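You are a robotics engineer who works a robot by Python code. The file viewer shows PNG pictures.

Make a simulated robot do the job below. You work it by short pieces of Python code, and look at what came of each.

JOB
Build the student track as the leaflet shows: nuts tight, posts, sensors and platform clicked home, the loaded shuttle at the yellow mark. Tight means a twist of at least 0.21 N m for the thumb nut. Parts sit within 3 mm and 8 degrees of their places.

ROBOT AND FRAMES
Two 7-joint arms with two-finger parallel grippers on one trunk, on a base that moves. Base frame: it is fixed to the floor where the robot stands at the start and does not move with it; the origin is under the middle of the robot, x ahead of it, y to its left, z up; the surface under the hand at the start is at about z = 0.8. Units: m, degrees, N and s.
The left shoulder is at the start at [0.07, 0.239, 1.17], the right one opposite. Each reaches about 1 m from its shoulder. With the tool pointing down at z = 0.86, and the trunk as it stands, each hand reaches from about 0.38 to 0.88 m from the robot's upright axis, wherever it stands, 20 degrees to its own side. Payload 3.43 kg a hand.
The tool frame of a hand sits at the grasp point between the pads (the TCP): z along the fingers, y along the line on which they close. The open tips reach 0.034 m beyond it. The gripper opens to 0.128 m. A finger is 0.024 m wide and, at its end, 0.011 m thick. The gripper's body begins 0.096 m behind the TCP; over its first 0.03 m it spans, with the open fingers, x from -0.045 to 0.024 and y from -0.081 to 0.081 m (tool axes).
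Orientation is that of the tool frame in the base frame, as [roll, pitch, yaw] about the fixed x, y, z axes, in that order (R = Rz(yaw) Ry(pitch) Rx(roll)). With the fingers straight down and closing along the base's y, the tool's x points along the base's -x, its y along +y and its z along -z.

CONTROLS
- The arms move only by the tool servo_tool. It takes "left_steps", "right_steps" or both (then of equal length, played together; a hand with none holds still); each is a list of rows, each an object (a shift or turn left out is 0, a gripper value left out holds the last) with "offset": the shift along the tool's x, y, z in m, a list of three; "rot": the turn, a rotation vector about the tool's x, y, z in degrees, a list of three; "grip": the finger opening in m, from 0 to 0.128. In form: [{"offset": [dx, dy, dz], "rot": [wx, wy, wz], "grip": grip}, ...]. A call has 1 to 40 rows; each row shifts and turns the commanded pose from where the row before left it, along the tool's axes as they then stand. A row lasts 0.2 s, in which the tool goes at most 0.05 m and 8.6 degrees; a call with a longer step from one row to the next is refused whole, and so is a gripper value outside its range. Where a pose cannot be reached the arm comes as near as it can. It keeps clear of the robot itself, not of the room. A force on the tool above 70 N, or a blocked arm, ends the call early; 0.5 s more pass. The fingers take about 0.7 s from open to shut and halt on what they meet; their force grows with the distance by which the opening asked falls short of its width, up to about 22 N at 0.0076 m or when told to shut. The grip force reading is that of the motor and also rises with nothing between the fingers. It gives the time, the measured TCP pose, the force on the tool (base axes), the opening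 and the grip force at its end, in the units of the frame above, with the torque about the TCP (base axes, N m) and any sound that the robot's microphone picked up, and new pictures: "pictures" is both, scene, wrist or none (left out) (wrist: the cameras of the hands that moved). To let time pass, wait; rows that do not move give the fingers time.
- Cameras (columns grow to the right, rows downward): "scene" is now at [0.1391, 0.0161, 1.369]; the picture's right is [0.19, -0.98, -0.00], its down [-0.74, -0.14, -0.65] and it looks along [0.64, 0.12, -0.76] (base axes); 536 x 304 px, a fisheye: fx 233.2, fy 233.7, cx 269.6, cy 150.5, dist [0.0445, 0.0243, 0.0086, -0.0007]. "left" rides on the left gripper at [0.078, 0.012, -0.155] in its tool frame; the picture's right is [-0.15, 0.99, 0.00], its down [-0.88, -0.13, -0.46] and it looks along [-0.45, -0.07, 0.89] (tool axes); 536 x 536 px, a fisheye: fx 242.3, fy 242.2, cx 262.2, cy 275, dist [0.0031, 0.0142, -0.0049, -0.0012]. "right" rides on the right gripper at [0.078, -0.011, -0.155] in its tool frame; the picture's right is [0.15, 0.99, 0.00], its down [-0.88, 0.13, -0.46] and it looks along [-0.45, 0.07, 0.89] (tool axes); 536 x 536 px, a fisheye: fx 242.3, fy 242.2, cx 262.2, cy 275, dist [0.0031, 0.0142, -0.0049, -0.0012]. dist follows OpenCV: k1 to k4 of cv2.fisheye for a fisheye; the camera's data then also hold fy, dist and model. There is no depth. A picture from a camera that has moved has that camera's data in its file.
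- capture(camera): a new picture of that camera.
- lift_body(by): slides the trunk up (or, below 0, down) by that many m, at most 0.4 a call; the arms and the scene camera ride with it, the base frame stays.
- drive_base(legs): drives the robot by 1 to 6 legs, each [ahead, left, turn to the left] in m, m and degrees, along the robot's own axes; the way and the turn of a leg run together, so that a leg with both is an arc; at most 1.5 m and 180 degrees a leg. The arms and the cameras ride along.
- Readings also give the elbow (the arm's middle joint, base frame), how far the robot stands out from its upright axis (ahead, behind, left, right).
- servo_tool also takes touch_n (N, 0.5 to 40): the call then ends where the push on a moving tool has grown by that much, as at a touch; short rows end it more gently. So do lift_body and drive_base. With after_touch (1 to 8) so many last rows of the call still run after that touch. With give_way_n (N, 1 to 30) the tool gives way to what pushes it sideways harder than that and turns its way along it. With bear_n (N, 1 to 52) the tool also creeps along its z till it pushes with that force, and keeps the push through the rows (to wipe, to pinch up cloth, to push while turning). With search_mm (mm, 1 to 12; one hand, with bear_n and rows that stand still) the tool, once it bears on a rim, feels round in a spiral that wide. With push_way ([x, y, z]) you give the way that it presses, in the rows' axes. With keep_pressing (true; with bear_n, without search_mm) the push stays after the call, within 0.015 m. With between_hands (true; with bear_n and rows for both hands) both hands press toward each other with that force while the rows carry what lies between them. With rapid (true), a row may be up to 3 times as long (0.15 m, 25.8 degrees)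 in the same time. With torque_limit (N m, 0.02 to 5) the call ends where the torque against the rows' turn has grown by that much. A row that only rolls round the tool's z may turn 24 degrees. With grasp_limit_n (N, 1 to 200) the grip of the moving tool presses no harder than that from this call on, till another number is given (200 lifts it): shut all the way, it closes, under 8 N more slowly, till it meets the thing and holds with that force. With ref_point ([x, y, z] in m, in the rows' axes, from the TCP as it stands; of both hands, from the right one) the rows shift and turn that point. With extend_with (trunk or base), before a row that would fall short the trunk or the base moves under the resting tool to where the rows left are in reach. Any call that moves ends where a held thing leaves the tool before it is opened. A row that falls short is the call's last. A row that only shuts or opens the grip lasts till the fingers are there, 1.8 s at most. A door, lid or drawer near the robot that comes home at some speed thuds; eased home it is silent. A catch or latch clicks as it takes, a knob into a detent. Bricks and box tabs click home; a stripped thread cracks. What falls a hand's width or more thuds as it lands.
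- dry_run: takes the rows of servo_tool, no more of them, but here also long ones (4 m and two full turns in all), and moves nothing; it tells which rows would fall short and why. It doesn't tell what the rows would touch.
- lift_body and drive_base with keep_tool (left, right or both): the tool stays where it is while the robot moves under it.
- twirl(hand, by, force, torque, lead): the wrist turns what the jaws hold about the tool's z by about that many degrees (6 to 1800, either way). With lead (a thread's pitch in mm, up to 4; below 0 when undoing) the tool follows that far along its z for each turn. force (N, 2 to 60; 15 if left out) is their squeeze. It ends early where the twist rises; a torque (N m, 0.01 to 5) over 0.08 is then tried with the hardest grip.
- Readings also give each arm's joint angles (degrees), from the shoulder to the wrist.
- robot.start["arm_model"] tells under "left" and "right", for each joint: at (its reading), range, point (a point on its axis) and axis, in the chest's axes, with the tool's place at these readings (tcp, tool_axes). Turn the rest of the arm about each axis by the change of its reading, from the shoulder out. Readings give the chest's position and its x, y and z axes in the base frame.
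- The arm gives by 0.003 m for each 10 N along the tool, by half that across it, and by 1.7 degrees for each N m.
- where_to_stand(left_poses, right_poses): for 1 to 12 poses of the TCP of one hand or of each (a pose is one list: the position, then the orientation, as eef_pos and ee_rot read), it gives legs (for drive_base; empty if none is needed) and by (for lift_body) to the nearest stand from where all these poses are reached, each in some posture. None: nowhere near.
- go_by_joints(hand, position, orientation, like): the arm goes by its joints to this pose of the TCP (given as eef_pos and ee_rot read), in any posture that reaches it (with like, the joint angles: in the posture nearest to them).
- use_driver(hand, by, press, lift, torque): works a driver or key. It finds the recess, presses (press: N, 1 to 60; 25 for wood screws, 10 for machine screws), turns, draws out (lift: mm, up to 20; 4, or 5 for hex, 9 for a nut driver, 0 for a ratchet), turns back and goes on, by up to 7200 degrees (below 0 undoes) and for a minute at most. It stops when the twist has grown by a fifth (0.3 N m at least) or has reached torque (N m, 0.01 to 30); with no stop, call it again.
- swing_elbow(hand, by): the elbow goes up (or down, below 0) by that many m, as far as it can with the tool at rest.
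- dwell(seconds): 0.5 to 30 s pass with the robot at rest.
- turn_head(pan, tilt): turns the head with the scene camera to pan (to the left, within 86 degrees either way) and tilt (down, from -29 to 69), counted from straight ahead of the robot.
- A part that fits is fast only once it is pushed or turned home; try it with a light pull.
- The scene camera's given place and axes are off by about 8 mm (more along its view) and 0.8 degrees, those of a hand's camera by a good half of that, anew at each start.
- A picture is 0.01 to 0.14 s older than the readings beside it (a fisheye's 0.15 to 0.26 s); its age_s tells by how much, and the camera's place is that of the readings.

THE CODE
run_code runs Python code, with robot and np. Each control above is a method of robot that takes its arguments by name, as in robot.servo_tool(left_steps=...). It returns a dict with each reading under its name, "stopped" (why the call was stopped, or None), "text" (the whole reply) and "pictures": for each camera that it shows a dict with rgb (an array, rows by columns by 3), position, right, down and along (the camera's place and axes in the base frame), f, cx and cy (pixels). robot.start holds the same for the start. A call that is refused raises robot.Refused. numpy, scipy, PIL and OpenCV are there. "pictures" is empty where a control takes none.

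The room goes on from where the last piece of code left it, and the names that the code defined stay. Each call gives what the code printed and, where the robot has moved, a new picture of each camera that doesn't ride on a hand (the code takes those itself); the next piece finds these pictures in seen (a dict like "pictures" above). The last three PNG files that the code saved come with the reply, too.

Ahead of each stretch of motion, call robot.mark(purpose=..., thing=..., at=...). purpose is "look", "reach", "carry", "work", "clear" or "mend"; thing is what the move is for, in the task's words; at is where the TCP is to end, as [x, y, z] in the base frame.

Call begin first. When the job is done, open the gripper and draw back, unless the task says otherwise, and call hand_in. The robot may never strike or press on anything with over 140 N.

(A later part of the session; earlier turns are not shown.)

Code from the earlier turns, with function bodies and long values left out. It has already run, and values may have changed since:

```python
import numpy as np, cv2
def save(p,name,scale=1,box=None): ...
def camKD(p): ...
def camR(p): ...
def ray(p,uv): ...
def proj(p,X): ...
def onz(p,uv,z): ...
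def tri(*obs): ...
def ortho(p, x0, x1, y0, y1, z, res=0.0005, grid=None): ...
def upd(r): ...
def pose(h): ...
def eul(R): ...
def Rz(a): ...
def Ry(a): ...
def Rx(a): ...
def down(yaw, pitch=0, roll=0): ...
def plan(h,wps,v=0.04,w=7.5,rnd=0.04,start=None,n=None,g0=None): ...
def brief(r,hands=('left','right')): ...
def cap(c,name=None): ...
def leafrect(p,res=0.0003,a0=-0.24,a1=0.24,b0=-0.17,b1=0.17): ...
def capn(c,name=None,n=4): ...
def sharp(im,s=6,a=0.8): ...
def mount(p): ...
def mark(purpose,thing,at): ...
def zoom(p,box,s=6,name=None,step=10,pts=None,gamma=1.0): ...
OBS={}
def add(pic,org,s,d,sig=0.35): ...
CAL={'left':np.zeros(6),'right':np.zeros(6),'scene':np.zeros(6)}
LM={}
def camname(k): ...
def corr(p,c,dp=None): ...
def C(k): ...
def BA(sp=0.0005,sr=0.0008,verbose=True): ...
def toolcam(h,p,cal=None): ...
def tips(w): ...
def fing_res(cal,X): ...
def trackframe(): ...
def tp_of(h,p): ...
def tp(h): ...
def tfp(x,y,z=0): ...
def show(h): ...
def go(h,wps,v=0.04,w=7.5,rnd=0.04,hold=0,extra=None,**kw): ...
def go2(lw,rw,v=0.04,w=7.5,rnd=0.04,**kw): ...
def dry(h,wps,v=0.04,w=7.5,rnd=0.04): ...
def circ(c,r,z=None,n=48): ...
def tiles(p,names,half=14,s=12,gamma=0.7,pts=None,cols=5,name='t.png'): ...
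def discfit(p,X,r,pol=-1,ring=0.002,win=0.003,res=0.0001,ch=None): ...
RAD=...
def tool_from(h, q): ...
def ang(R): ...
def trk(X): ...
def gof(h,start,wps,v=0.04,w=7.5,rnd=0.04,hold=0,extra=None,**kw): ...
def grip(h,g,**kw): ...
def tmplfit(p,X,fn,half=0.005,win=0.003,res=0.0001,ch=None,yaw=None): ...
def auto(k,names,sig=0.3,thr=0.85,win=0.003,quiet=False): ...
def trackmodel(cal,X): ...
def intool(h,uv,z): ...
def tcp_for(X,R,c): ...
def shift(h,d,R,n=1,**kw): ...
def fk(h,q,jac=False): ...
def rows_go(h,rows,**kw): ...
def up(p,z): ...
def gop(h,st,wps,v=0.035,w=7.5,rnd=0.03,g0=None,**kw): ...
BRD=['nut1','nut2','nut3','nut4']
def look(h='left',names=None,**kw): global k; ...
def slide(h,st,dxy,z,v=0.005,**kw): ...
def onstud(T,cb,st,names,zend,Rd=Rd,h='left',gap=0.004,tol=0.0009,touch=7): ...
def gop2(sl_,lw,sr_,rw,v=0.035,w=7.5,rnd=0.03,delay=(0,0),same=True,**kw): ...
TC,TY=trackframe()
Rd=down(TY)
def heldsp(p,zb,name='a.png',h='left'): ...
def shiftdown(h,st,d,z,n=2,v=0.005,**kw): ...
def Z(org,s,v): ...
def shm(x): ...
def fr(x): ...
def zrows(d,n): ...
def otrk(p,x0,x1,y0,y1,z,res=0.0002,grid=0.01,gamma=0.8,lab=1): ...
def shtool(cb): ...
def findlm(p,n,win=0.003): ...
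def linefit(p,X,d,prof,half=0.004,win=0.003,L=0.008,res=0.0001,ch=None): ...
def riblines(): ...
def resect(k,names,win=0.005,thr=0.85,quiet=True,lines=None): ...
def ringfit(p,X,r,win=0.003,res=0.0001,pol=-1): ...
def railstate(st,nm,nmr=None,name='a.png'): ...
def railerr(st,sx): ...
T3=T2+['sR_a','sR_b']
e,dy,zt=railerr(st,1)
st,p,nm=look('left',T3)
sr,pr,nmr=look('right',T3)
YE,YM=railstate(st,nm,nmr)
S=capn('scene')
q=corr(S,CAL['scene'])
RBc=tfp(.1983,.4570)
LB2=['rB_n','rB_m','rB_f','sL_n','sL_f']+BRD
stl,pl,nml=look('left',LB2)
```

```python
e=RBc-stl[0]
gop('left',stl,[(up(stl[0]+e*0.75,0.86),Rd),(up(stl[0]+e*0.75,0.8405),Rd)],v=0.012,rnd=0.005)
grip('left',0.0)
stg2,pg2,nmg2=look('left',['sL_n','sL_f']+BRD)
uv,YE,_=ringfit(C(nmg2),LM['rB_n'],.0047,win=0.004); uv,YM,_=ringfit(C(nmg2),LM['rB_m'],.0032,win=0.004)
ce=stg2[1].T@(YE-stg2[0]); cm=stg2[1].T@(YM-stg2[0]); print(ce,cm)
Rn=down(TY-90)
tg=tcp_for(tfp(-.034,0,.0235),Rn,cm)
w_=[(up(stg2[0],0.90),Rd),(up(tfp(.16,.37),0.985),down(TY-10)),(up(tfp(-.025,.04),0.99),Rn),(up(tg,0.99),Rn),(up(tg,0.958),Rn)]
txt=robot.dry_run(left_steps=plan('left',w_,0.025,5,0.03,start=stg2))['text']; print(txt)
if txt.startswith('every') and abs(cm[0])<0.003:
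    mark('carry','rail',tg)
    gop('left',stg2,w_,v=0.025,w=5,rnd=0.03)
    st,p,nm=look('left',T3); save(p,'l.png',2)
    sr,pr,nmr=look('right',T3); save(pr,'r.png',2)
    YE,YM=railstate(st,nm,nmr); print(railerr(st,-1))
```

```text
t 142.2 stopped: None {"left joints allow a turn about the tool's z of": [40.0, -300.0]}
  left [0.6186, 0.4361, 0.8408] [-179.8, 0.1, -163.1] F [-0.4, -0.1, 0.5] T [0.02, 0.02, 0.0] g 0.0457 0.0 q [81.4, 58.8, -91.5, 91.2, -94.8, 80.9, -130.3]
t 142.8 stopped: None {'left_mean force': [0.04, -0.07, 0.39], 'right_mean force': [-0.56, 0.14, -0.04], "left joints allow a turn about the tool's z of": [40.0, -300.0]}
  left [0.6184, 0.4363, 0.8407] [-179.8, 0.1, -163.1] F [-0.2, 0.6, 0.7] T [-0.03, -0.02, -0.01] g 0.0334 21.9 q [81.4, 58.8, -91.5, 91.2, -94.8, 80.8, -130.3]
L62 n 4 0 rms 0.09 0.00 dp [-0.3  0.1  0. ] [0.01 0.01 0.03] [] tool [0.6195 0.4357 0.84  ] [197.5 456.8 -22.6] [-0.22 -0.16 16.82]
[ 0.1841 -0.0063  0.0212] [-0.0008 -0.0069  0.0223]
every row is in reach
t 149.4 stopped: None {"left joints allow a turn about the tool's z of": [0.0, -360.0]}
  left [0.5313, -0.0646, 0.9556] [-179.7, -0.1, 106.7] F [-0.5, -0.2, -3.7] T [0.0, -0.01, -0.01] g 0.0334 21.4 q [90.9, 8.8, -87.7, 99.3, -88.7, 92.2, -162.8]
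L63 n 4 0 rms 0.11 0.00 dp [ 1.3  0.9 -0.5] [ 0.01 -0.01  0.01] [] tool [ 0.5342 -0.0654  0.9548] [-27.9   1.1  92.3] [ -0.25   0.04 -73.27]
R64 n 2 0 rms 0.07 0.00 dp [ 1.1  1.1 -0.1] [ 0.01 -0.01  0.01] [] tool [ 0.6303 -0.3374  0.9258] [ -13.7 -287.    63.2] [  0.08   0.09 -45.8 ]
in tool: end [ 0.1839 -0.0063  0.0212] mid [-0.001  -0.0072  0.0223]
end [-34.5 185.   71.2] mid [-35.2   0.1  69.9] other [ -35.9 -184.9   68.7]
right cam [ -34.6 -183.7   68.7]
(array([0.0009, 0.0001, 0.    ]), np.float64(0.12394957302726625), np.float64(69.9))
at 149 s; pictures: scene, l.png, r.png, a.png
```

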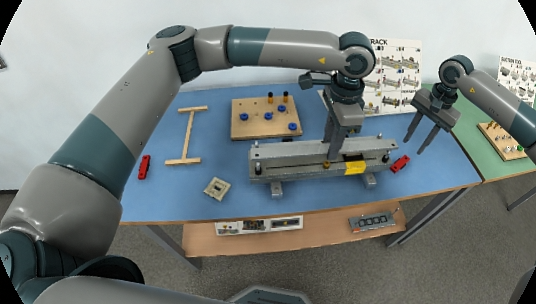

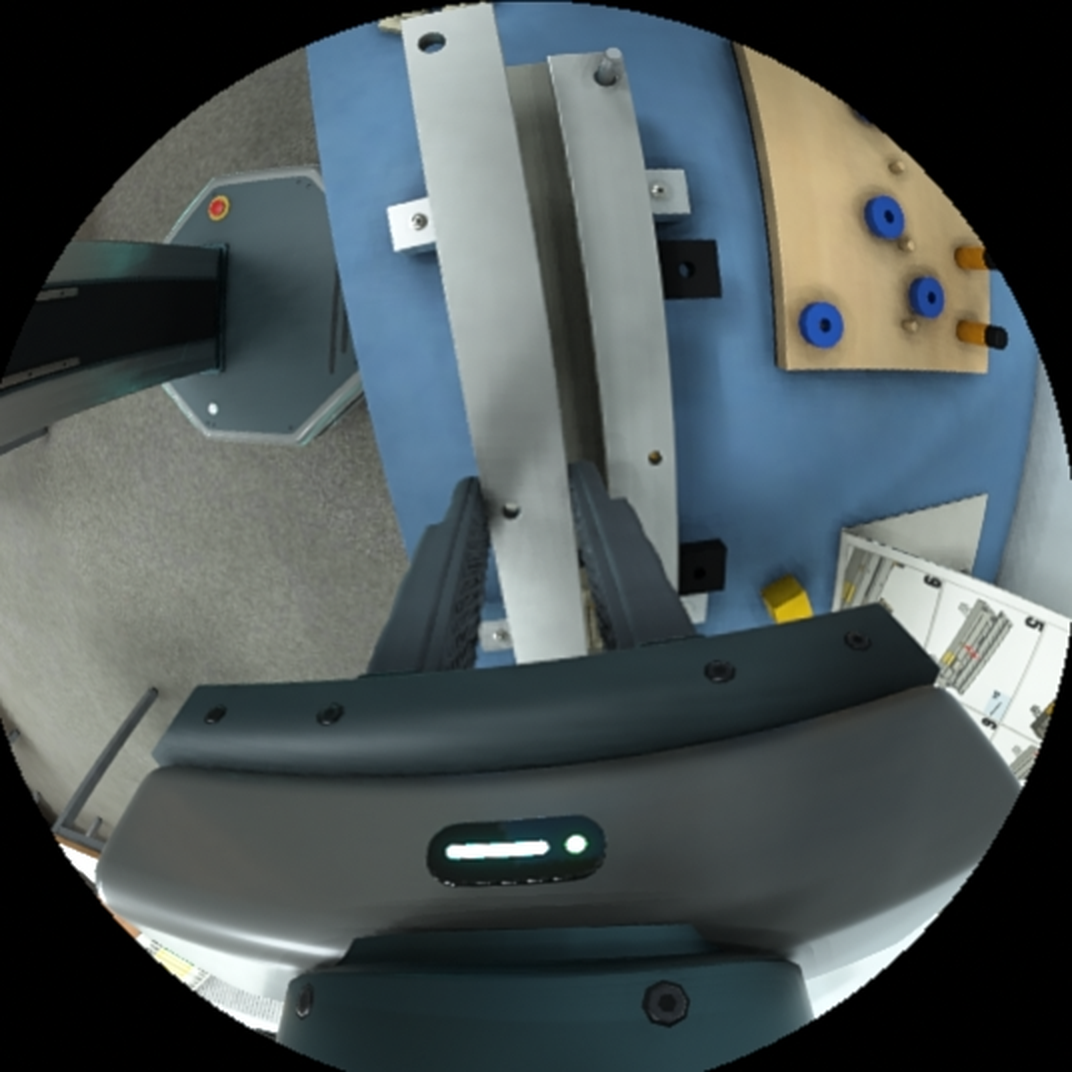

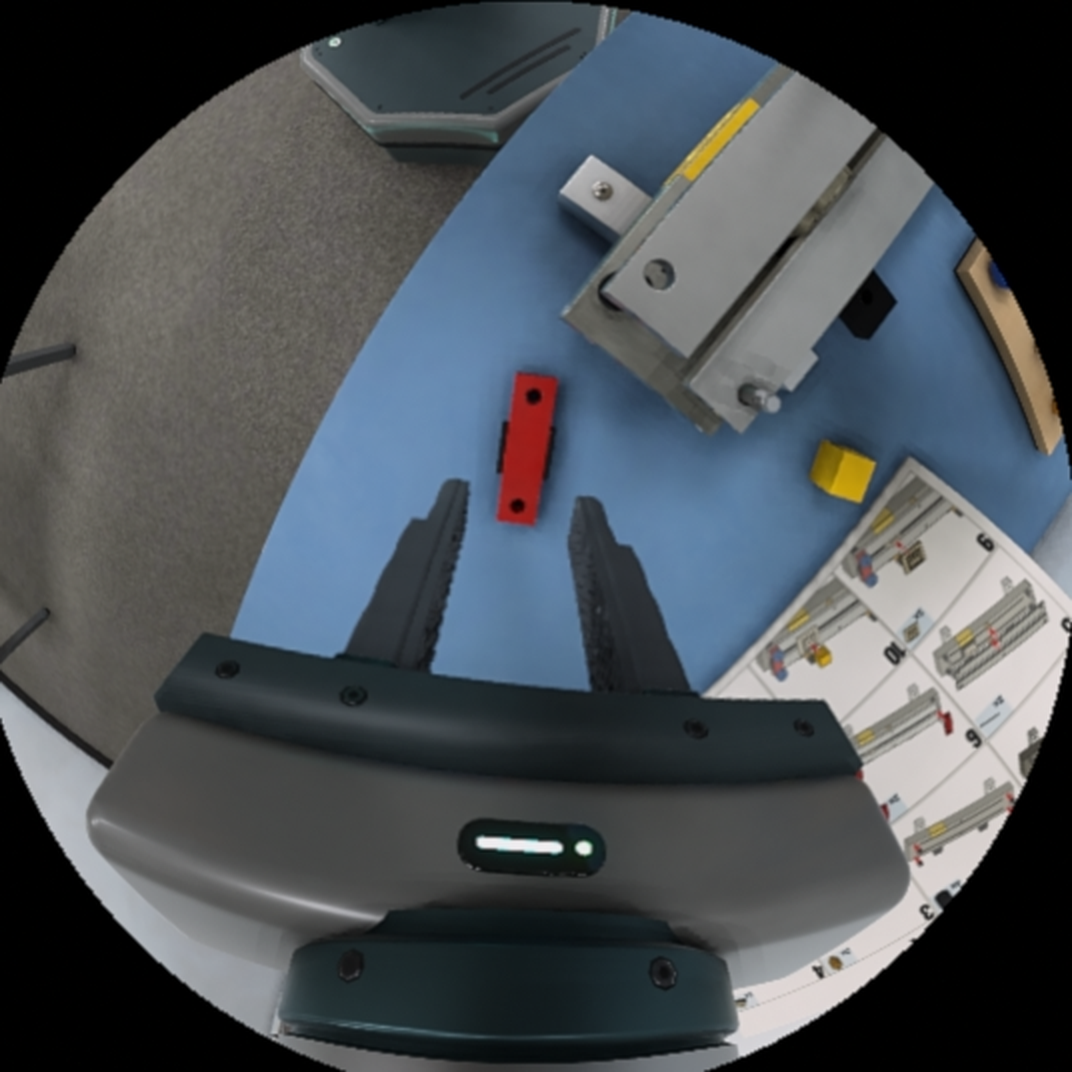

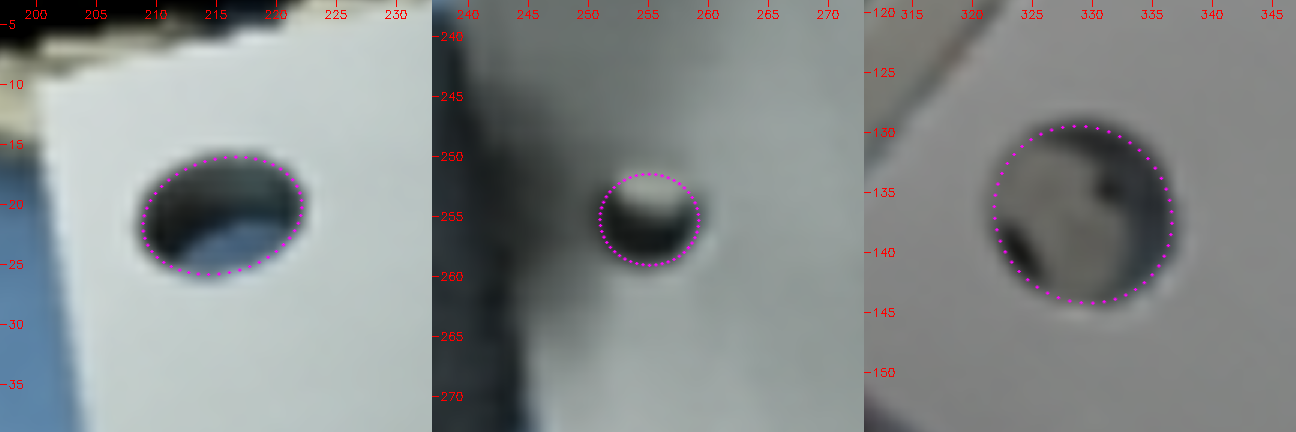

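```python
for n in('scNL','scFL','scNR','scFR'):
    if n not in LM: LM[n]=tfp(.067,-.139,-.042)
    obs=[]
    for kk in ['L2','L4','L5','L9','L15','L18','L21','R25','R28','R46','R49','L53','L59','R22','L63','L57']:
        q=C(kk); c=proj(q,LM[n])
        if np.hypot(*(c-268))>245 or c[1]>320: continue
        uv,Y,cc=discfit(q,LM[n],.0012,ring=0.0017,win=0.0035)
        if cc>0.7: obs.append((q,uv))
    X,e_=tri(*obs); obs=[o for o,a in zip(obs,e_) if np.hypot(*a)<1]; X,e_=tri(*obs); print(n,len(obs),trk(X),np.abs(e_).max()); LM[n]=X
    for kk in [a for a in OBS if a[1]==n]: del OBS[kk]
_f1=findlm
def findlm(p,n,win=0.003):
    if n[:2]=='sc':
        uv,Y,cc=discfit(p,LM[n],.0012,ring=0.0017,win=min(win,0.003)); return uv,Y,cc+0.1
    return _f1(p,n,win)
SC=['scNL','scFL','scNR','scFR']; T4=['yL','yR','soL','soR','sR_a','sR_b']+SC+BRD; LINES=[]
st=resect(nm,T4); sr=resect(nmr,T4); YE,YM=railstate(st,nm,nmr)
gop('left',st,[(st[0]+Rz(TY)@np.array([0.0002,-0.0003,-0.009]),None)],v=0.004)
st,p,nm=look('left',T4); sr,pr,nmr=look('right',T4); YE,YM=railstate(st,nm,nmr)
```

```text
scNL 2 [-67.4 140.3 -37.1] 0.1
scFL 4 [ 67.9 139.8 -37.3] 0.3
scNR 7 [ -66.9 -139.7  -41. ] 0.8
scFR 7 [  67.9 -140.1  -37.3] 0.4
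L63 n 5 0 rms 0.13 0.00 dp [ 1.2  1.1 -0.3] [ 0.01 -0.   -0.01] [] tool [ 0.5341 -0.0653  0.955 ] [-27.9   1.2  92.4] [ -0.25   0.05 -73.28]
R64 n 2 0 rms 0.07 0.00 dp [ 1.1  1.1 -0.1] [ 0.01 -0.01  0.01] [] tool [ 0.6303 -0.3374  0.9258] [ -13.7 -287.    63.2] [  0.08   0.09 -45.8 ]
in tool: end [ 0.1839 -0.0063  0.0212] mid [-0.001  -0.0072  0.0223]
end [-34.6 185.2  71.4] mid [-35.3   0.2  70.1] other [ -36.  -184.7   68.8]
right cam [ -34.6 -183.7   68.8]
t 150.6 stopped: None {"left joints allow a turn about the tool's z of": [0.0, -330.0]}
  left [0.5335, -0.065, 0.9478] [-179.7, -0.1, 106.7] F [1.5, 0.9, -3.3] T [-0.02, 0.03, 0.05] g 0.0334 21.8 q [90.3, 8.9, -88.2, 99.2, -89.4, 91.7, -163.0]
L65 n 5 0 rms 0.14 0.00 dp [ 1.   1.2 -0.5] [ 0.02  0.   -0.01] [] tool [ 0.5349 -0.0639  0.9476] [-26.8   2.3  85. ] [ -0.26  -0.02 -73.32]
R66 n 2 0 rms 0.09 0.00 dp [1.  1.1 0. ] [ 0.01 -0.01  0.01] [] tool [ 0.6303 -0.3373  0.926 ] [ -13.7 -286.9   63.5] [  0.08   0.08 -45.79]
in tool: end [ 0.1839 -0.0063  0.0212] mid [-0.0009 -0.0072  0.0223]
end [-33.3 186.2  63.8] mid [-34.    1.4  62.7] other [ -34.8 -183.5   61.6]
right cam [ -33.4 -182.9   61.6]
at 151 s; pictures: scene, a.png
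```

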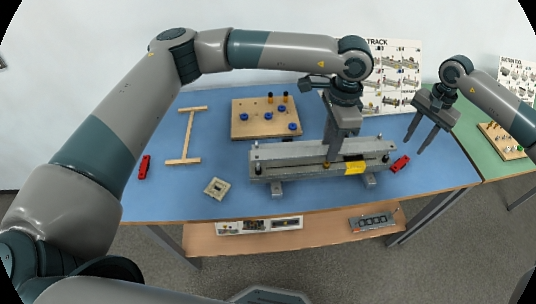

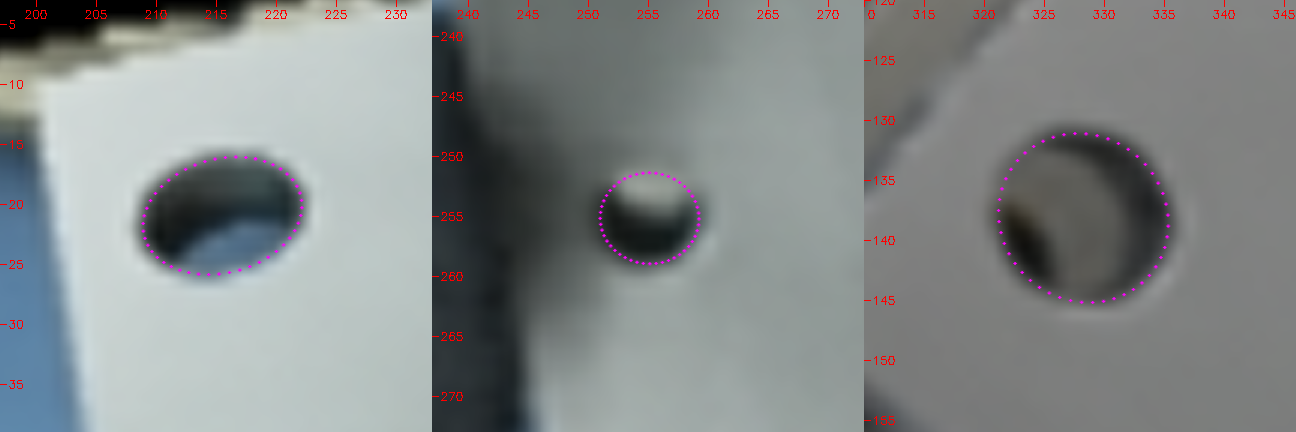

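```python
shift('left',Rz(TY)@np.array([-0.0009,-0.0015,-0.0012]),st[1],n=2)
st,p,nm=look('left',T4); sr,pr,nmr=look('right',T4); YE,YM=railstate(st,nm,nmr)
E=trk(YE); e=Rz(TY)@np.array([-34.3-E[0],184.7-E[1],0])/1e3; print(e)
if np.hypot(*e[:2])<0.0013:
    r=shiftdown('left',st,e*0.8,st[0][2]-0.012,n=1,v=0.003,touch_n=2.5)
    st,p,nm=look('left',T4); sr,pr,nmr=look('right',T4); YE,YM=railstate(st,nm,nmr)
```

```text
t 151.7 stopped: None {"left joints allow a turn about the tool's z of": [0.0, -330.0]}
  left [0.5327, -0.0677, 0.9466] [-179.7, -0.1, 106.7] F [-0.1, -0.6, -4.1] T [0.01, 0.02, -0.02] g 0.0334 21.8 q [90.1, 8.7, -88.3, 99.2, -89.6, 91.6, -162.8]
L67 n 5 0 rms 0.13 0.00 dp [ 1.9  3.  -1.6] [0.03 0.   0.  ] [] tool [ 0.5346 -0.0655  0.9456] [-27.5   0.9  83. ] [ -0.28  -0.01 -73.32]
R68 n 2 0 rms 0.09 0.00 dp [1.1 1.1 0. ] [ 0.01 -0.01  0.01] [] tool [ 0.6304 -0.3373  0.9261] [ -13.6 -286.9   63.5] [  0.08   0.08 -45.79]
in tool: end [ 0.1839 -0.0063  0.0212] mid [-0.001  -0.0072  0.0223]
end [-34.  184.8  61.9] mid [-34.8  -0.1  60.7] other [ -35.6 -185.    59.6]
right cam [ -33.9 -184.2   59.6]
[-0.0003 -0.0002  0.    ]
t 153.3 stopped: None {"left joints allow a turn about the tool's z of": [0.0, -330.0]}
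  left [0.533, -0.0669, 0.9347] [-179.7, -0.1, 106.7] F [0.0, 0.1, -4.2] T [0.0, -0.02, 0.02] g 0.0334 22.0 q [89.2, 8.6, -88.9, 99.1, -90.5, 91.0, -162.9]
L69 n 5 0 rms 0.20 0.00 dp [ 1.1  0.9 -0.5] [0.   0.   0.01] [] tool [ 0.5341 -0.0657  0.9346] [-28.    0.9  72. ] [ -0.25   0.1  -73.39]
R70 n 2 0 rms 0.07 0.00 dp [1.  1.1 0.2] [ 0.01 -0.01  0.01] [] tool [ 0.6304 -0.3373  0.9261] [ -13.6 -287.    63.5] [  0.08   0.09 -45.79]
in tool: end [ 0.1841 -0.0064  0.0212] mid [-0.001  -0.0072  0.0223]
end [-34.3 185.   51.1] mid [-35.3  -0.1  49.7] other [ -36.3 -185.3   48.2]
right cam [ -34.3 -184.6   48.2]
at 153 s; pictures: scene, a.png
```

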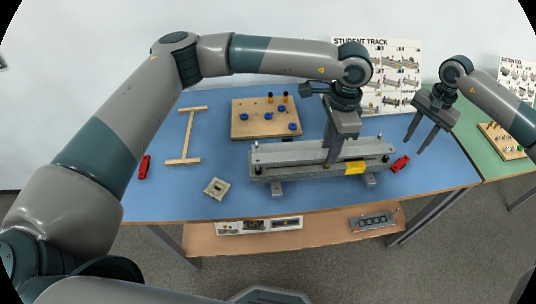

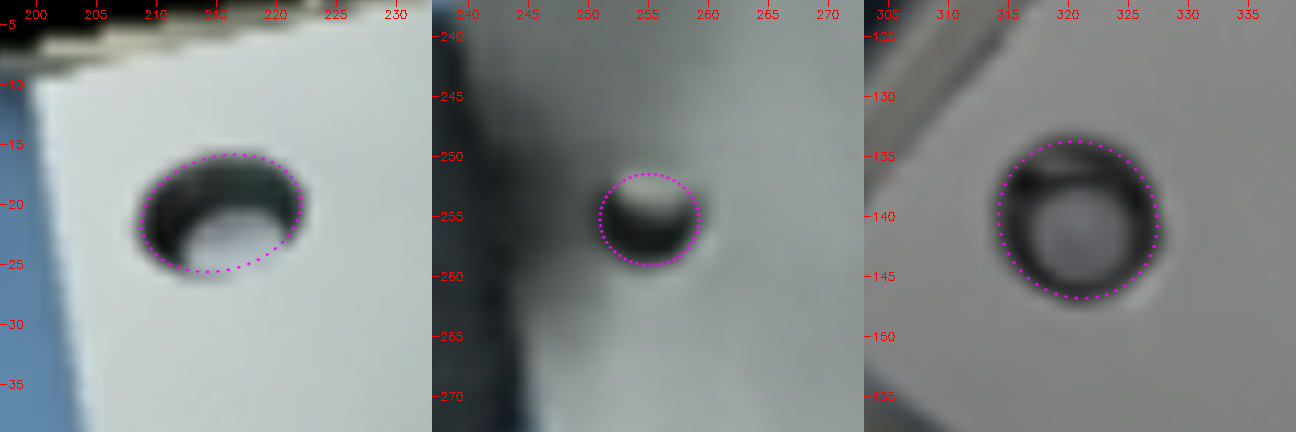

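```python
r=gop('left',st,[(st[0]+[0,0,-0.031],None)],v=0.003,touch_n=3.5)
st,p,nm=look('left',T4); sr,pr,nmr=look('right',T4); YE,YM=railstate(st,nm,nmr)
S=capn('scene'); q=corr(S,CAL['scene']); zoom(S,(235,120,405,185),9,'b.png',pts=proj(q,[YE,YM,2*YM-YE])); save(pr,'r.png',2)
```

```text
t 156.2 stopped: stopped in row 12 (left hand): the force on the tool changed by as much as was asked; the commanded pose now lies on the row's line, as far along as the tool got {"left joints allow a turn about the tool's z of": [0.0, -340.0], 'stopped in row 12 (left hand)': "the force on the tool changed by as much as was asked; the commanded pose now lies on the row's line, as far along as the tool got"}
  left [0.5335, -0.0677, 0.9089] [-179.7, 0.2, 106.7] F [0.4, 0.6, -2.9] T [-0.04, -0.02, 0.06] g 0.0334 22.6 q [87.2, 8.7, -90.4, 99.0, -92.8, 89.3, -163.1]
L71 n 4 0 rms 0.13 0.00 dp [ 0.7  0.8 -1.9] [-0.    0.02  0.  ] [] tool [ 0.535  -0.0661  0.9084] [-27.3   0.2  45.8] [ -0.33  -0.21 -73.37]
R72 n 2 0 rms 0.09 0.00 dp [1.1 1.  0.1] [ 0.01 -0.01  0.01] [] tool [ 0.6305 -0.3374  0.9259] [ -13.6 -287.1   63.3] [  0.07   0.09 -45.79]
in tool: end [ 0.184  -0.0067  0.0212] mid [-0.0008 -0.0071  0.0223]
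end [-34.1 184.2  24. ] mid [-34.6  -0.7  23.5] other [ -35.1 -185.5   23.1]
right cam [ -34.4 -185.6   23.1]
at 156 s; pictures: scene, a.png, b.png, r.png
```

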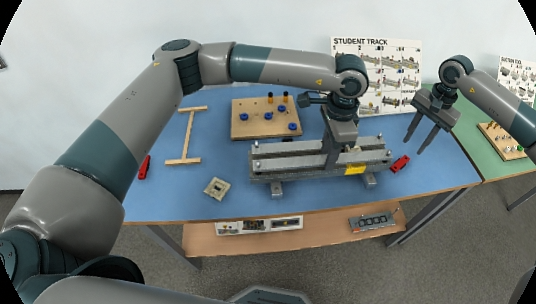

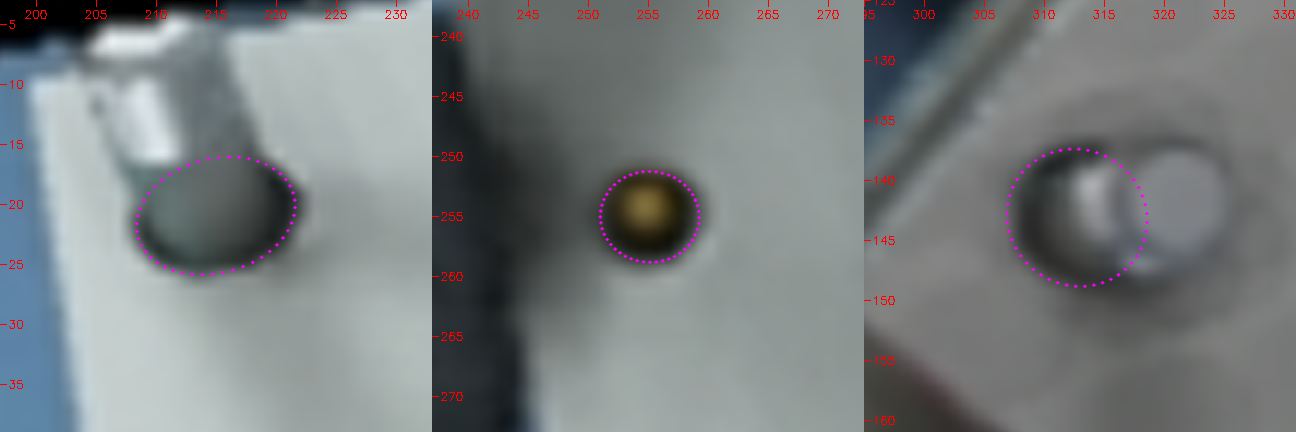

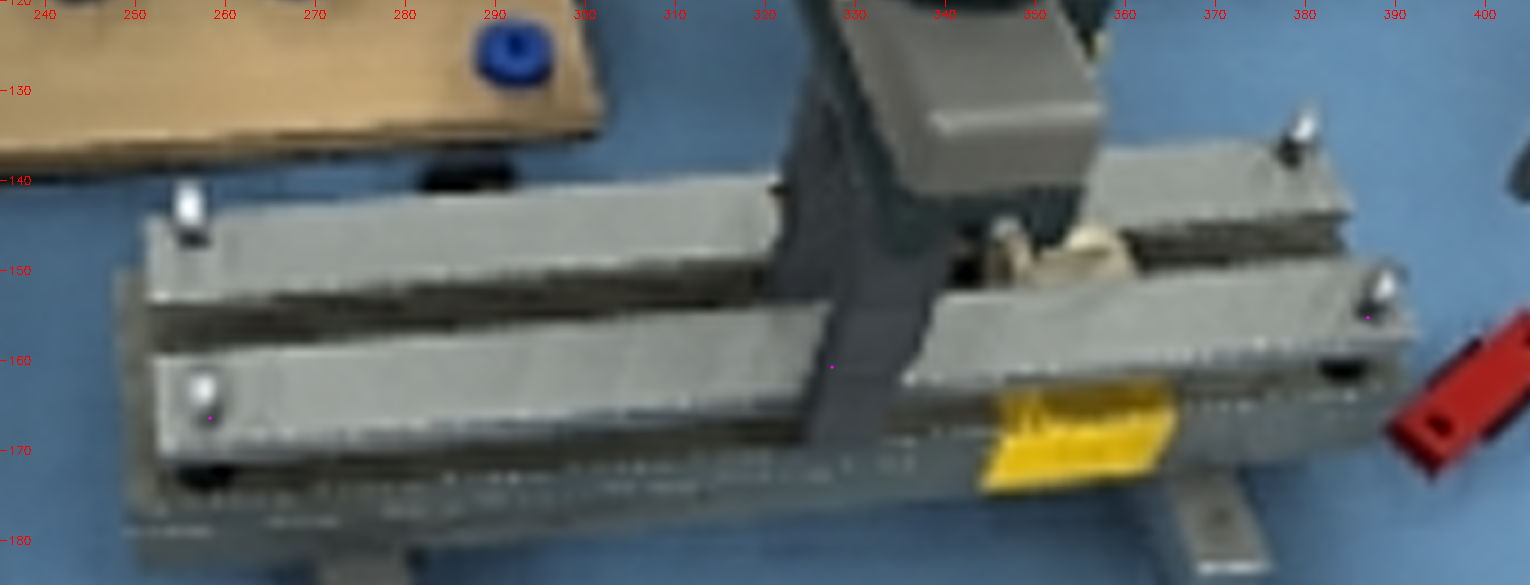

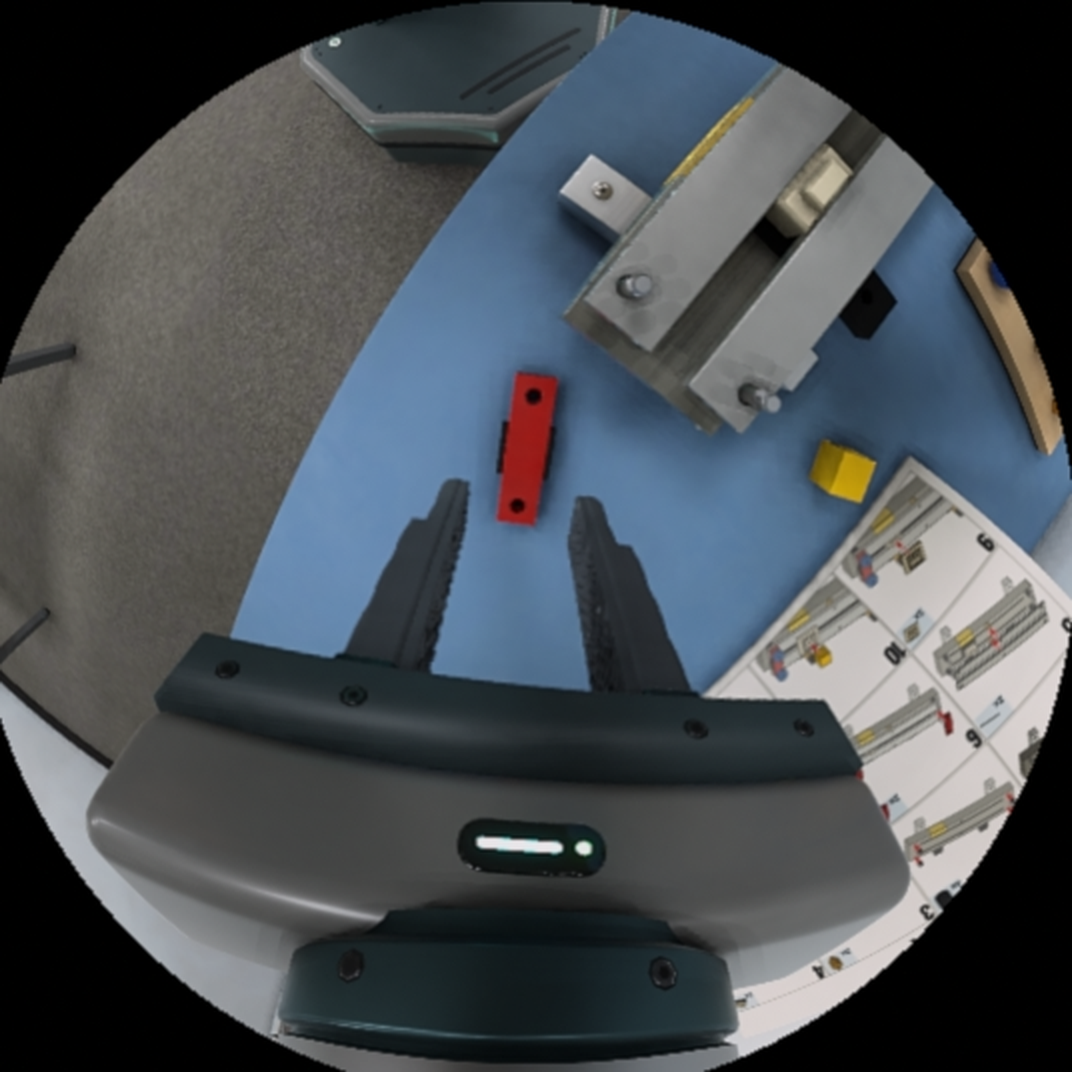

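```python
mark('clear','rail',up(st[0],0.96))
grip('left',0.042)
a,b=LM['sL_n'],LM['sL_f']; ESL=(a+b)/2; ESLY=np.degrees(np.arctan2(b[1]-a[1],b[0]-a[0])); print(ESL,ESLY,np.linalg.norm(a-b))
mark('reach','end stop',up(ESL,0.834))
w_=[(up(st[0],0.975),None,0.042),(up(tfp(.03,.40),0.975),down(ESLY),0.044),(up(ESL,0.93),down(ESLY),0.044),(up(ESL,0.868),down(ESLY),0.044)]
gop('left',st,w_,rnd=0.04)
stl,pl,nml=look('left',['sL_n','sL_f']); save(pl,'l.png',2)
def oloc(p,c,yaw,hx,hy,z,res=0.0001,grid=0.005,gamma=0.6):
    global TC,TY
    sv=TC,TY; TC,TY=np.array(c),yaw
    im=otrk(p,-hx,hx,-hy,hy,z,res,grid,gamma); TC,TY=sv; return im
save(np.hstack([oloc(C(n),ESL,ESLY,.05,.025,.808) for n in(nml,'L44','L4')]),'a.png')
```

```text
t 156.8 stopped: None {'left_mean force': [-0.33, 0.05, -0.3], 'right_mean force': [0.07, 0.38, 0.03], "left joints allow a turn about the tool's z of": [0.0, -340.0]}
  left [0.5333, -0.0673, 0.909] [-179.6, -0.4, 106.6] F [-0.7, -0.8, 0.1] T [0.02, 0.0, 0.0] g 0.0422 0.0 q [87.3, 8.5, -90.5, 98.7, -92.6, 89.7, -163.1]
[0.4575 0.4962 0.8083] 18.741224331523327 0.06791068348297129
t 162.7 stopped: None {"left joints allow a turn about the tool's z of": [40.0, -290.0]}
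  left [0.4559, 0.4949, 0.8708] [179.7, 0.2, -161.3] F [-1.2, -0.8, -0.6] T [0.02, 0.0, 0.05] g 0.0433 0.1 q [81.1, 81.8, -90.9, 116.7, -96.0, 81.9, -126.0]
L73 n 2 0 rms 0.14 0.00 dp [ 0.4  0.7 -0.9] [0.   0.   0.01] [] tool [0.4576 0.4965 0.8714] [ 59.9 561.3   8.8] [ 0.34 -0.2  18.65]
at 163 s; pictures: scene, l.png, a.png
```

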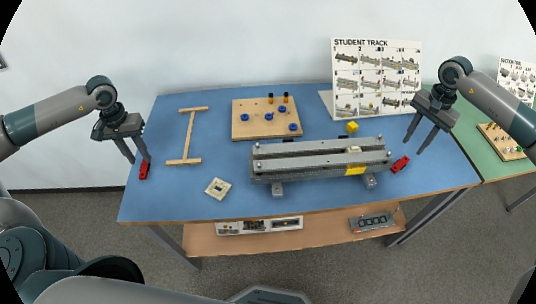

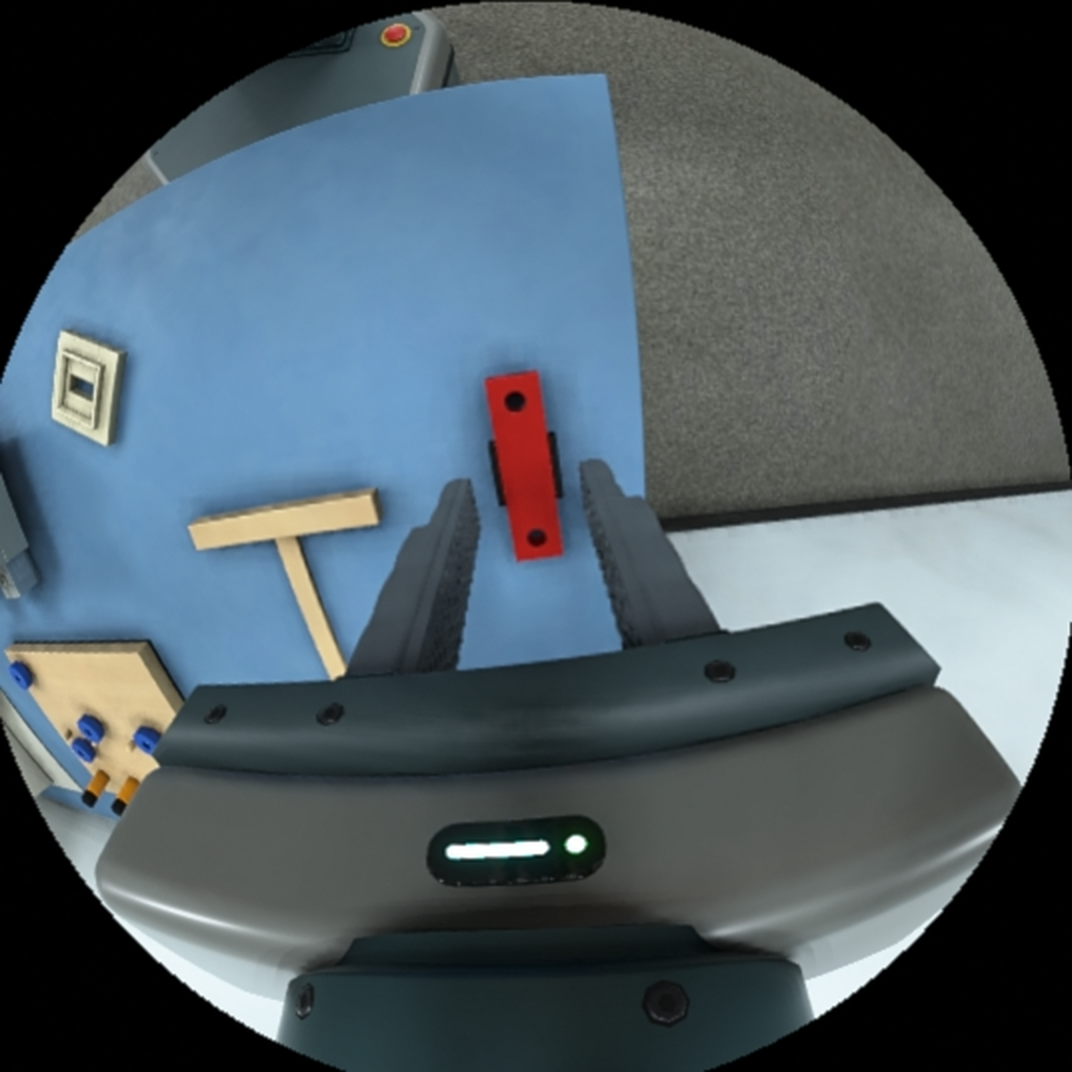

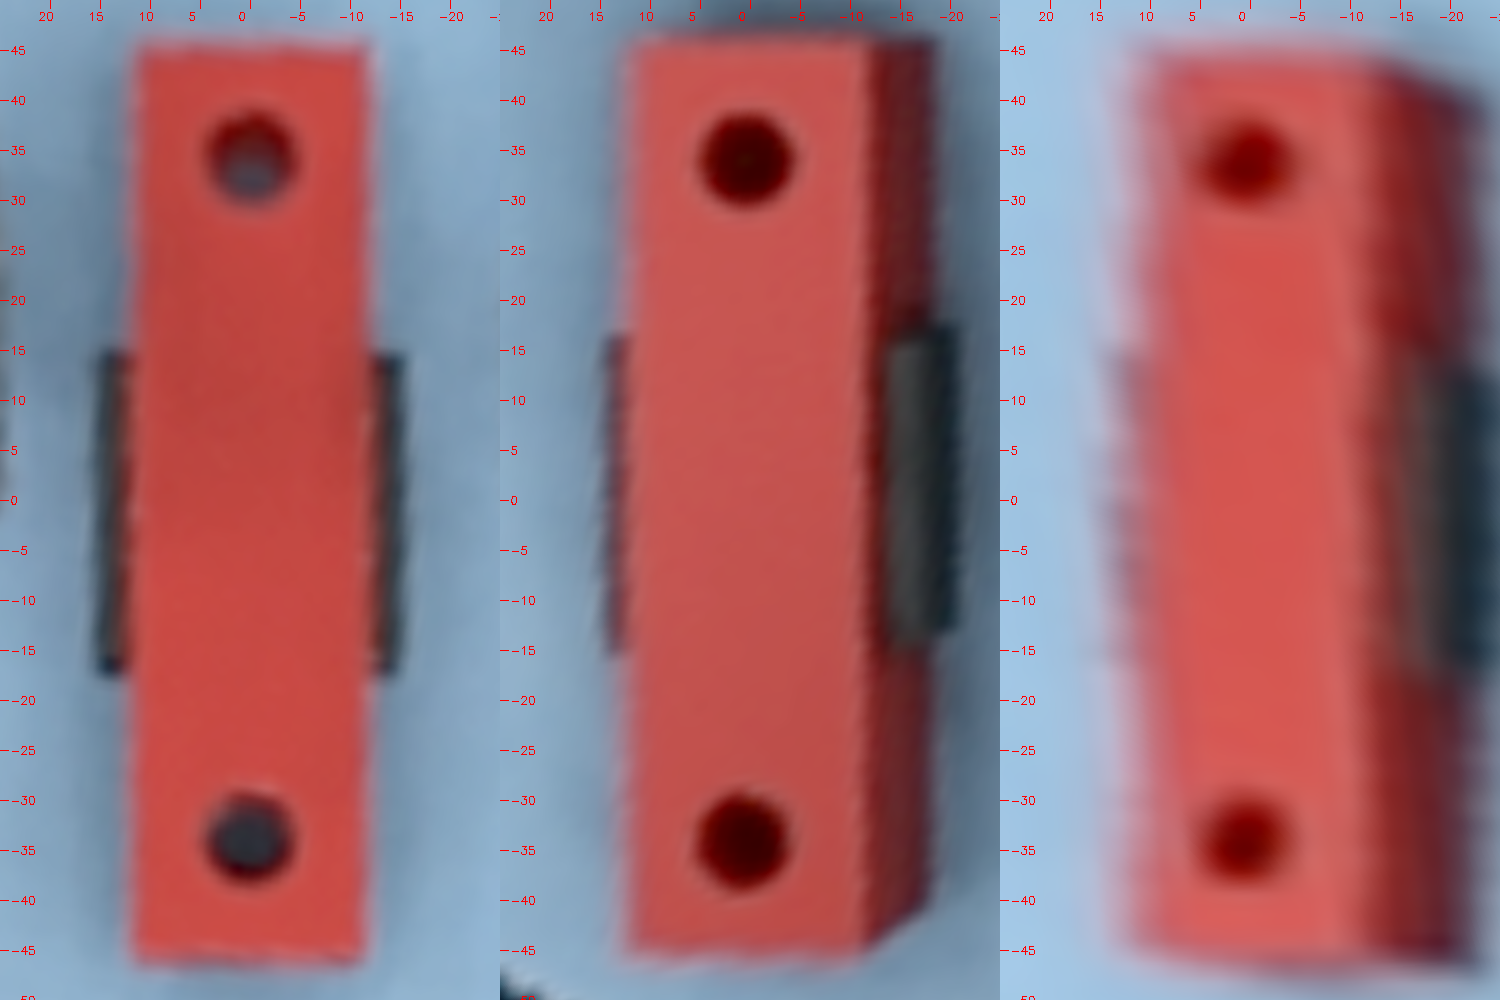

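```python
Re=down(ESLY)
gop('left',stl,[(up(stl[0]+(ESL-stl[0])*0.7,0.846),Re),(up(stl[0]+(ESL-stl[0])*0.7,0.8332),Re)],v=0.010,rnd=0.004)
stg,pg,nmg=look('left',['sL_n','sL_f'])
grip('left',0.0)
zt=stg[0][2]-0.808; print(zt)
def stopholes(h,p,zt,name='a.png'):
    q=toolcam(h,p); q['rgb']=p['rgb']; o=[];ims=[]
    for sx in(1,-1):
        uv,Y,_=ringfit(q,np.array([sx*.034,0,zt]),.0047,win=0.004); o.append(Y); c=np.round(uv); ims.append(zoom(p,(c[0]-18,c[1]-18,c[0]+18,c[1]+18),12,step=5,pts=proj(q,circ(Y,.0047))))
    save(np.hstack(ims),name); print('holes in tool',o,np.linalg.norm(o[0]-o[1])); return o
ho=stopholes('left',capn('left'),zt)
tg=tcp_for(tfp(0,.1851,.0335),Rd,(ho[0]+ho[1])/2)
mark('carry','end stop',tg)
gop('left',stg,[(up(stg[0],0.89),Re),(up(tfp(.02,.36),0.985),Rd),(up(tg,0.99),Rd),(up(tg,0.962),Rd)],v=0.03,rnd=0.03)
LM['hF']=tfp(.034,0,.0235)
T5=['yL','yR','soL','soR']+SC+BRD
st,p,nm=look('left',T5); save(p,'l.png',2); ho=stopholes('left',p,zt); print([trk(st[0]+st[1]@a) for a in ho])
```

```text
t 164.3 stopped: None {"left joints allow a turn about the tool's z of": [40.0, -290.0]}
  left [0.4557, 0.4957, 0.8342] [179.7, 0.2, -161.4] F [0.1, 0.0, -0.4] T [-0.02, -0.04, 0.01] g 0.0433 0.0 q [77.1, 80.9, -92.6, 115.4, -99.0, 77.2, -125.7]
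L74 n 2 0 rms 0.09 0.00 dp [1.  0.2 1.2] [ 0.   -0.01  0.01] [] tool [0.4575 0.4953 0.8343] [ 59.5 560.3 -28.3] [ 0.24 -0.2  18.66]
t 165.0 stopped: None {'left_mean force': [-0.1, 0.23, 0.09], 'right_mean force': [-0.06, 0.44, 0.01], "left joints allow a turn about the tool's z of": [40.0, -290.0]}
  left [0.4555, 0.4956, 0.8345] [-179.8, 0.0, -161.4] F [0.0, 0.5, 0.3] T [-0.01, -0.03, 0.0] g 0.0314 22.0 q [77.1, 81.0, -92.4, 115.3, -98.5, 76.9, -126.1]
0.026296697081897635
holes in tool [array([0.033 , 0.    , 0.0263]), array([-0.0352, -0.0002,  0.0263])] 0.06820029325450148
t 169.8 stopped: None {"left joints allow a turn about the tool's z of": [90.0, -250.0]}
  left [0.5085, 0.1208, 0.9641] [-179.7, -0.3, -163.2] F [-0.2, 0.3, -0.7] T [-0.04, -0.01, 0.02] g 0.0314 21.9 q [92.0, 34.3, -88.2, 119.3, -87.3, 91.4, -78.1]
L75 n 2 0 rms 0.21 0.00 dp [ 1.5 -0.7  0.1] [ 0.01 -0.01 -0.01] [] tool [0.5092 0.1195 0.9629] [  1.2 185.4 100.3] [-0.23  0.21 16.87]
holes in tool [array([ 0.033 , -0.0001,  0.0263]), array([-0.0349, -0.0004,  0.0263])] 0.06790066273608823
[array([-31.9, 185.1,  74.1]), array([ 36. , 185. ,  73.8])]
at 170 s; pictures: scene, l.png, a.png
```

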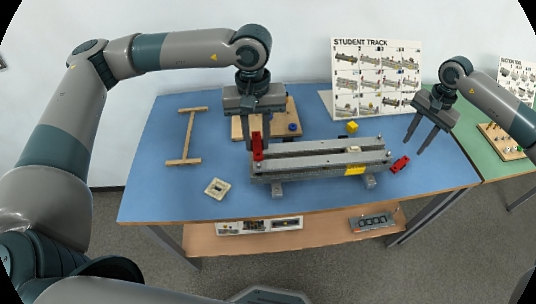

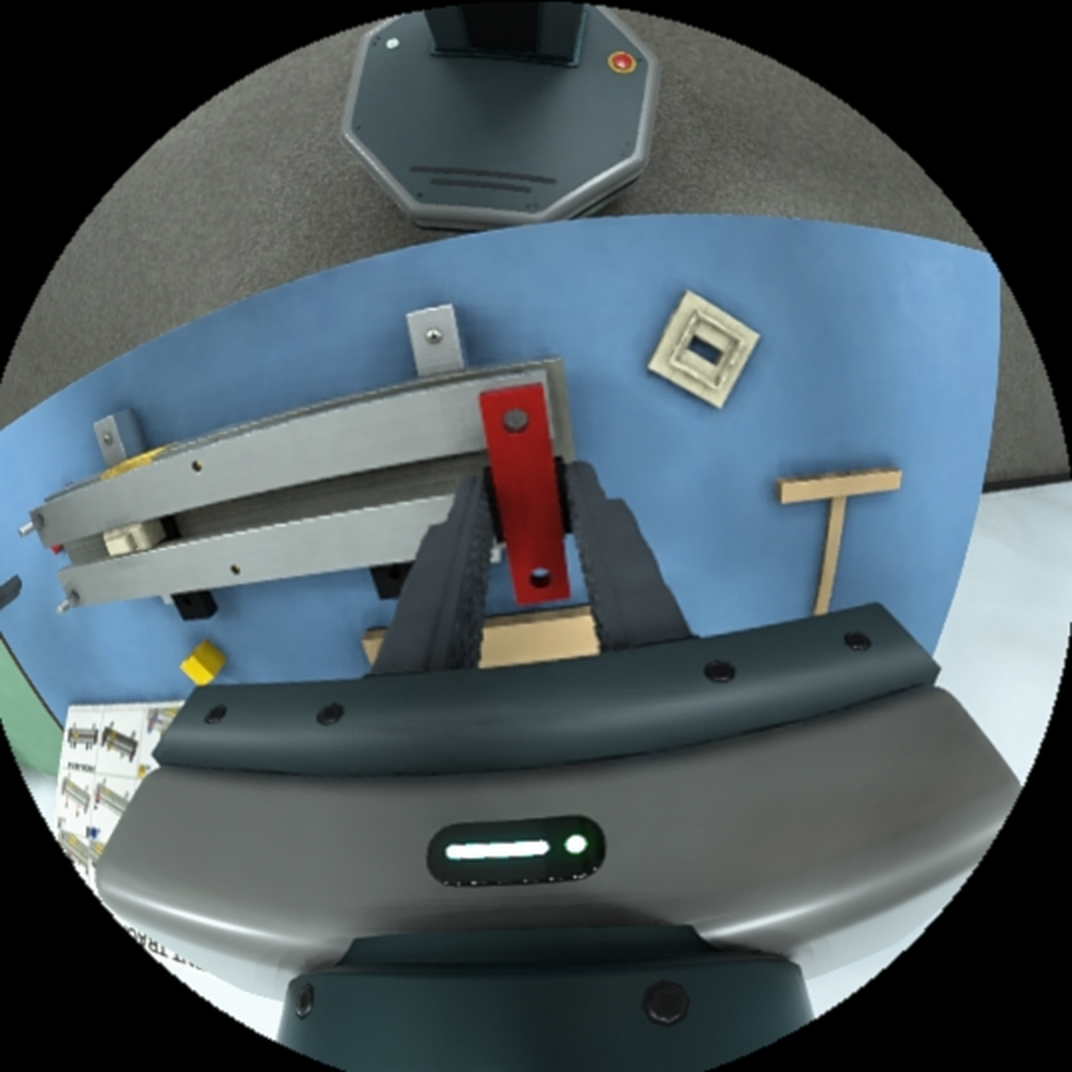

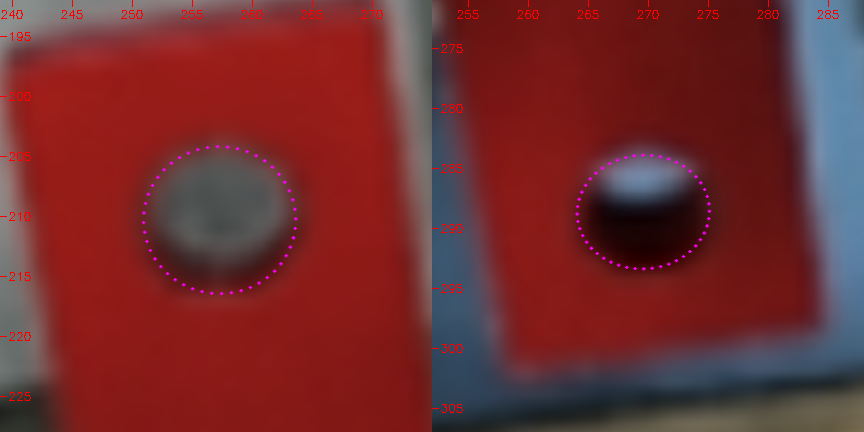

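```python
PREF={}
def patch(p,X,half,res):
    n=int(half/res); a=np.arange(-n,n+1)*res
    G=X+np.stack(np.broadcast_arrays(a[:,None],a[None,:],0.),-1); uv=proj(p,G).astype(np.float32)
    return cv2.remap(p['rgb'].astype(np.float32).mean(2),uv[...,0],uv[...,1],cv2.INTER_CUBIC),a
def patchfit(p,n,win):
    X=LM[n]; refs,half=PREF[n]; d=lambda q:(X-q['position'])/np.linalg.norm(X-q['position'])
    ref=C(max(refs,key=lambda k_:d(C(k_))@d(p))); res=0.0002
    T,_=patch(ref,X,half,res); I,a=patch(p,X,half+win,res); m=T.shape[0]//2
    T=T-cv2.GaussianBlur(T,(0,0),15)*0.7; I=I-cv2.GaussianBlur(I,(0,0),15)*0.7
    cc=cv2.matchTemplate(I,T,cv2.TM_CCOEFF_NORMED); i,j=np.unravel_index(np.argmax(cc),cc.shape); di=dj=0
    if 0<i<cc.shape[0]-1 and 0<j<cc.shape[1]-1:
        di=0.5*(cc[i-1,j]-cc[i+1,j])/(cc[i-1,j]-2*cc[i,j]+cc[i+1,j]); dj=0.5*(cc[i,j-1]-cc[i,j+1])/(cc[i,j-1]-2*cc[i,j]+cc[i,j+1])
    Y=X+[a[i+m]+di*res,a[j+m]+dj*res,0]; return proj(p,Y),Y,float(cc[i,j])+0.05
def defpatch(n,X,half,refs): LM[n]=np.array(X); PREF[n]=(refs,half)
_f2=findlm
def findlm(p,n,win=0.003): return patchfit(p,n,win) if n in PREF else _f2(p,n,win)
PLC=np.mean([LM['pl%d'%i] for i in range(4)],0)
defpatch('Ppl',PLC,0.035,['L4','L1','L9','L12','L15','L5'])
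defpatch('PcNL',tfp(-.0674,.1403,-.039),0.016,['L4','L1','L9','L12','L15','L5','R46'])
defpatch('PcNR',tfp(-.0674,-.1397,-.039),0.016,['L4','L18','L21','R25','R29','R49','L53','L12'])
defpatch('Prk',tfp(.068,.367,-.0536),0.012,['L4','L5','L9','L12','L15','L2'])
RAD.update(hF=.0032,hN=.0032); LM['hF']=tfp(.0338,-.0006,.0235); LM['hN']=tfp(-.0343,-.0006,.0235)
ey=Rz(TY)[:,1]
# prof argument runs along the normal (-x of the track)
LINES=[(tfp(.0099,y,.0235),ey,lambda t:1.*(t<0)) for y in(-.15,-.03,.03,.09,.14)]+[(tfp(-.0103,y,.0235),ey,lambda t:1.*(t>0)) for y in(-.15,-.03,.03,.09,.14)]
LINES=[]
T5=['soL','soR','Ppl','PcNL','PcNR','Prk','hF','hN']+SC+BRD
st=resect(nm,T5,quiet=False,thr=0.8); print([trk(st[0]+st[1]@a) for a in ho])
```

```text
L75 soL [196.9 286.2] [-0.8  0.4] 0.87 
  L75 soR [ 93.  299.8] [0.  0.1] 0.92 
  L75 Ppl [352.3 174.5] [-0.2 -0.1] 0.98 
  L75 PcNL [216.9 168.3] [-0.1  0.2] 0.97 
  L75 PcNR [ 54.2 219.7] [0.4 0.6] 0.89 
  L75 Prk [392.5 246. ] [-0.7  0.8] 0.78 REJ
  L75 hF [117.1 284.6] [ 0.7 -0.7] 0.97 
  L75 hN [ 97.6 232.9] [ 0.6 -0.3] 0.95 
  L75 scNL [216.6 168.4] [-0.1  0.1] 0.75 REJ
  L75 scFL [236.  271.9] [ 1.2 -1.2] 0.03 REJ
  L75 scNR [ 55.1 219.7] [0.5 0.5] 0.72 REJ
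  L75 scFR [ 82.  292.9] [-0.7 -1.2] 0.54 REJ
  L75 nut1 [303.1 353.3] [-1.2 -1.2] -0.02 REJ
  L75 nut2 [199.6 335.1] [1.2 1.2] 0.03 REJ
  L75 nut3 [252.  357.4] [ 0.7 -1.2] 0.24 REJ
  L75 nut4 [228.2 372.9] [-1.2  1.2] 0.14 REJ
L75 n 7 0 rms 0.27 0.00 dp [ 1.5 -0.6 -0.6] [ 0.   -0.02 -0.05] [('soL', [-0.3, 0.6])] tool [0.5093 0.1195 0.9622] [  1.3 185.4  99.6] [-0.24  0.2  16.83]
[array([-31.8, 185.1,  73.4]), array([ 36.1, 185. ,  73.2])]
at 170 s; pictures: none, as the robot has not moved
```

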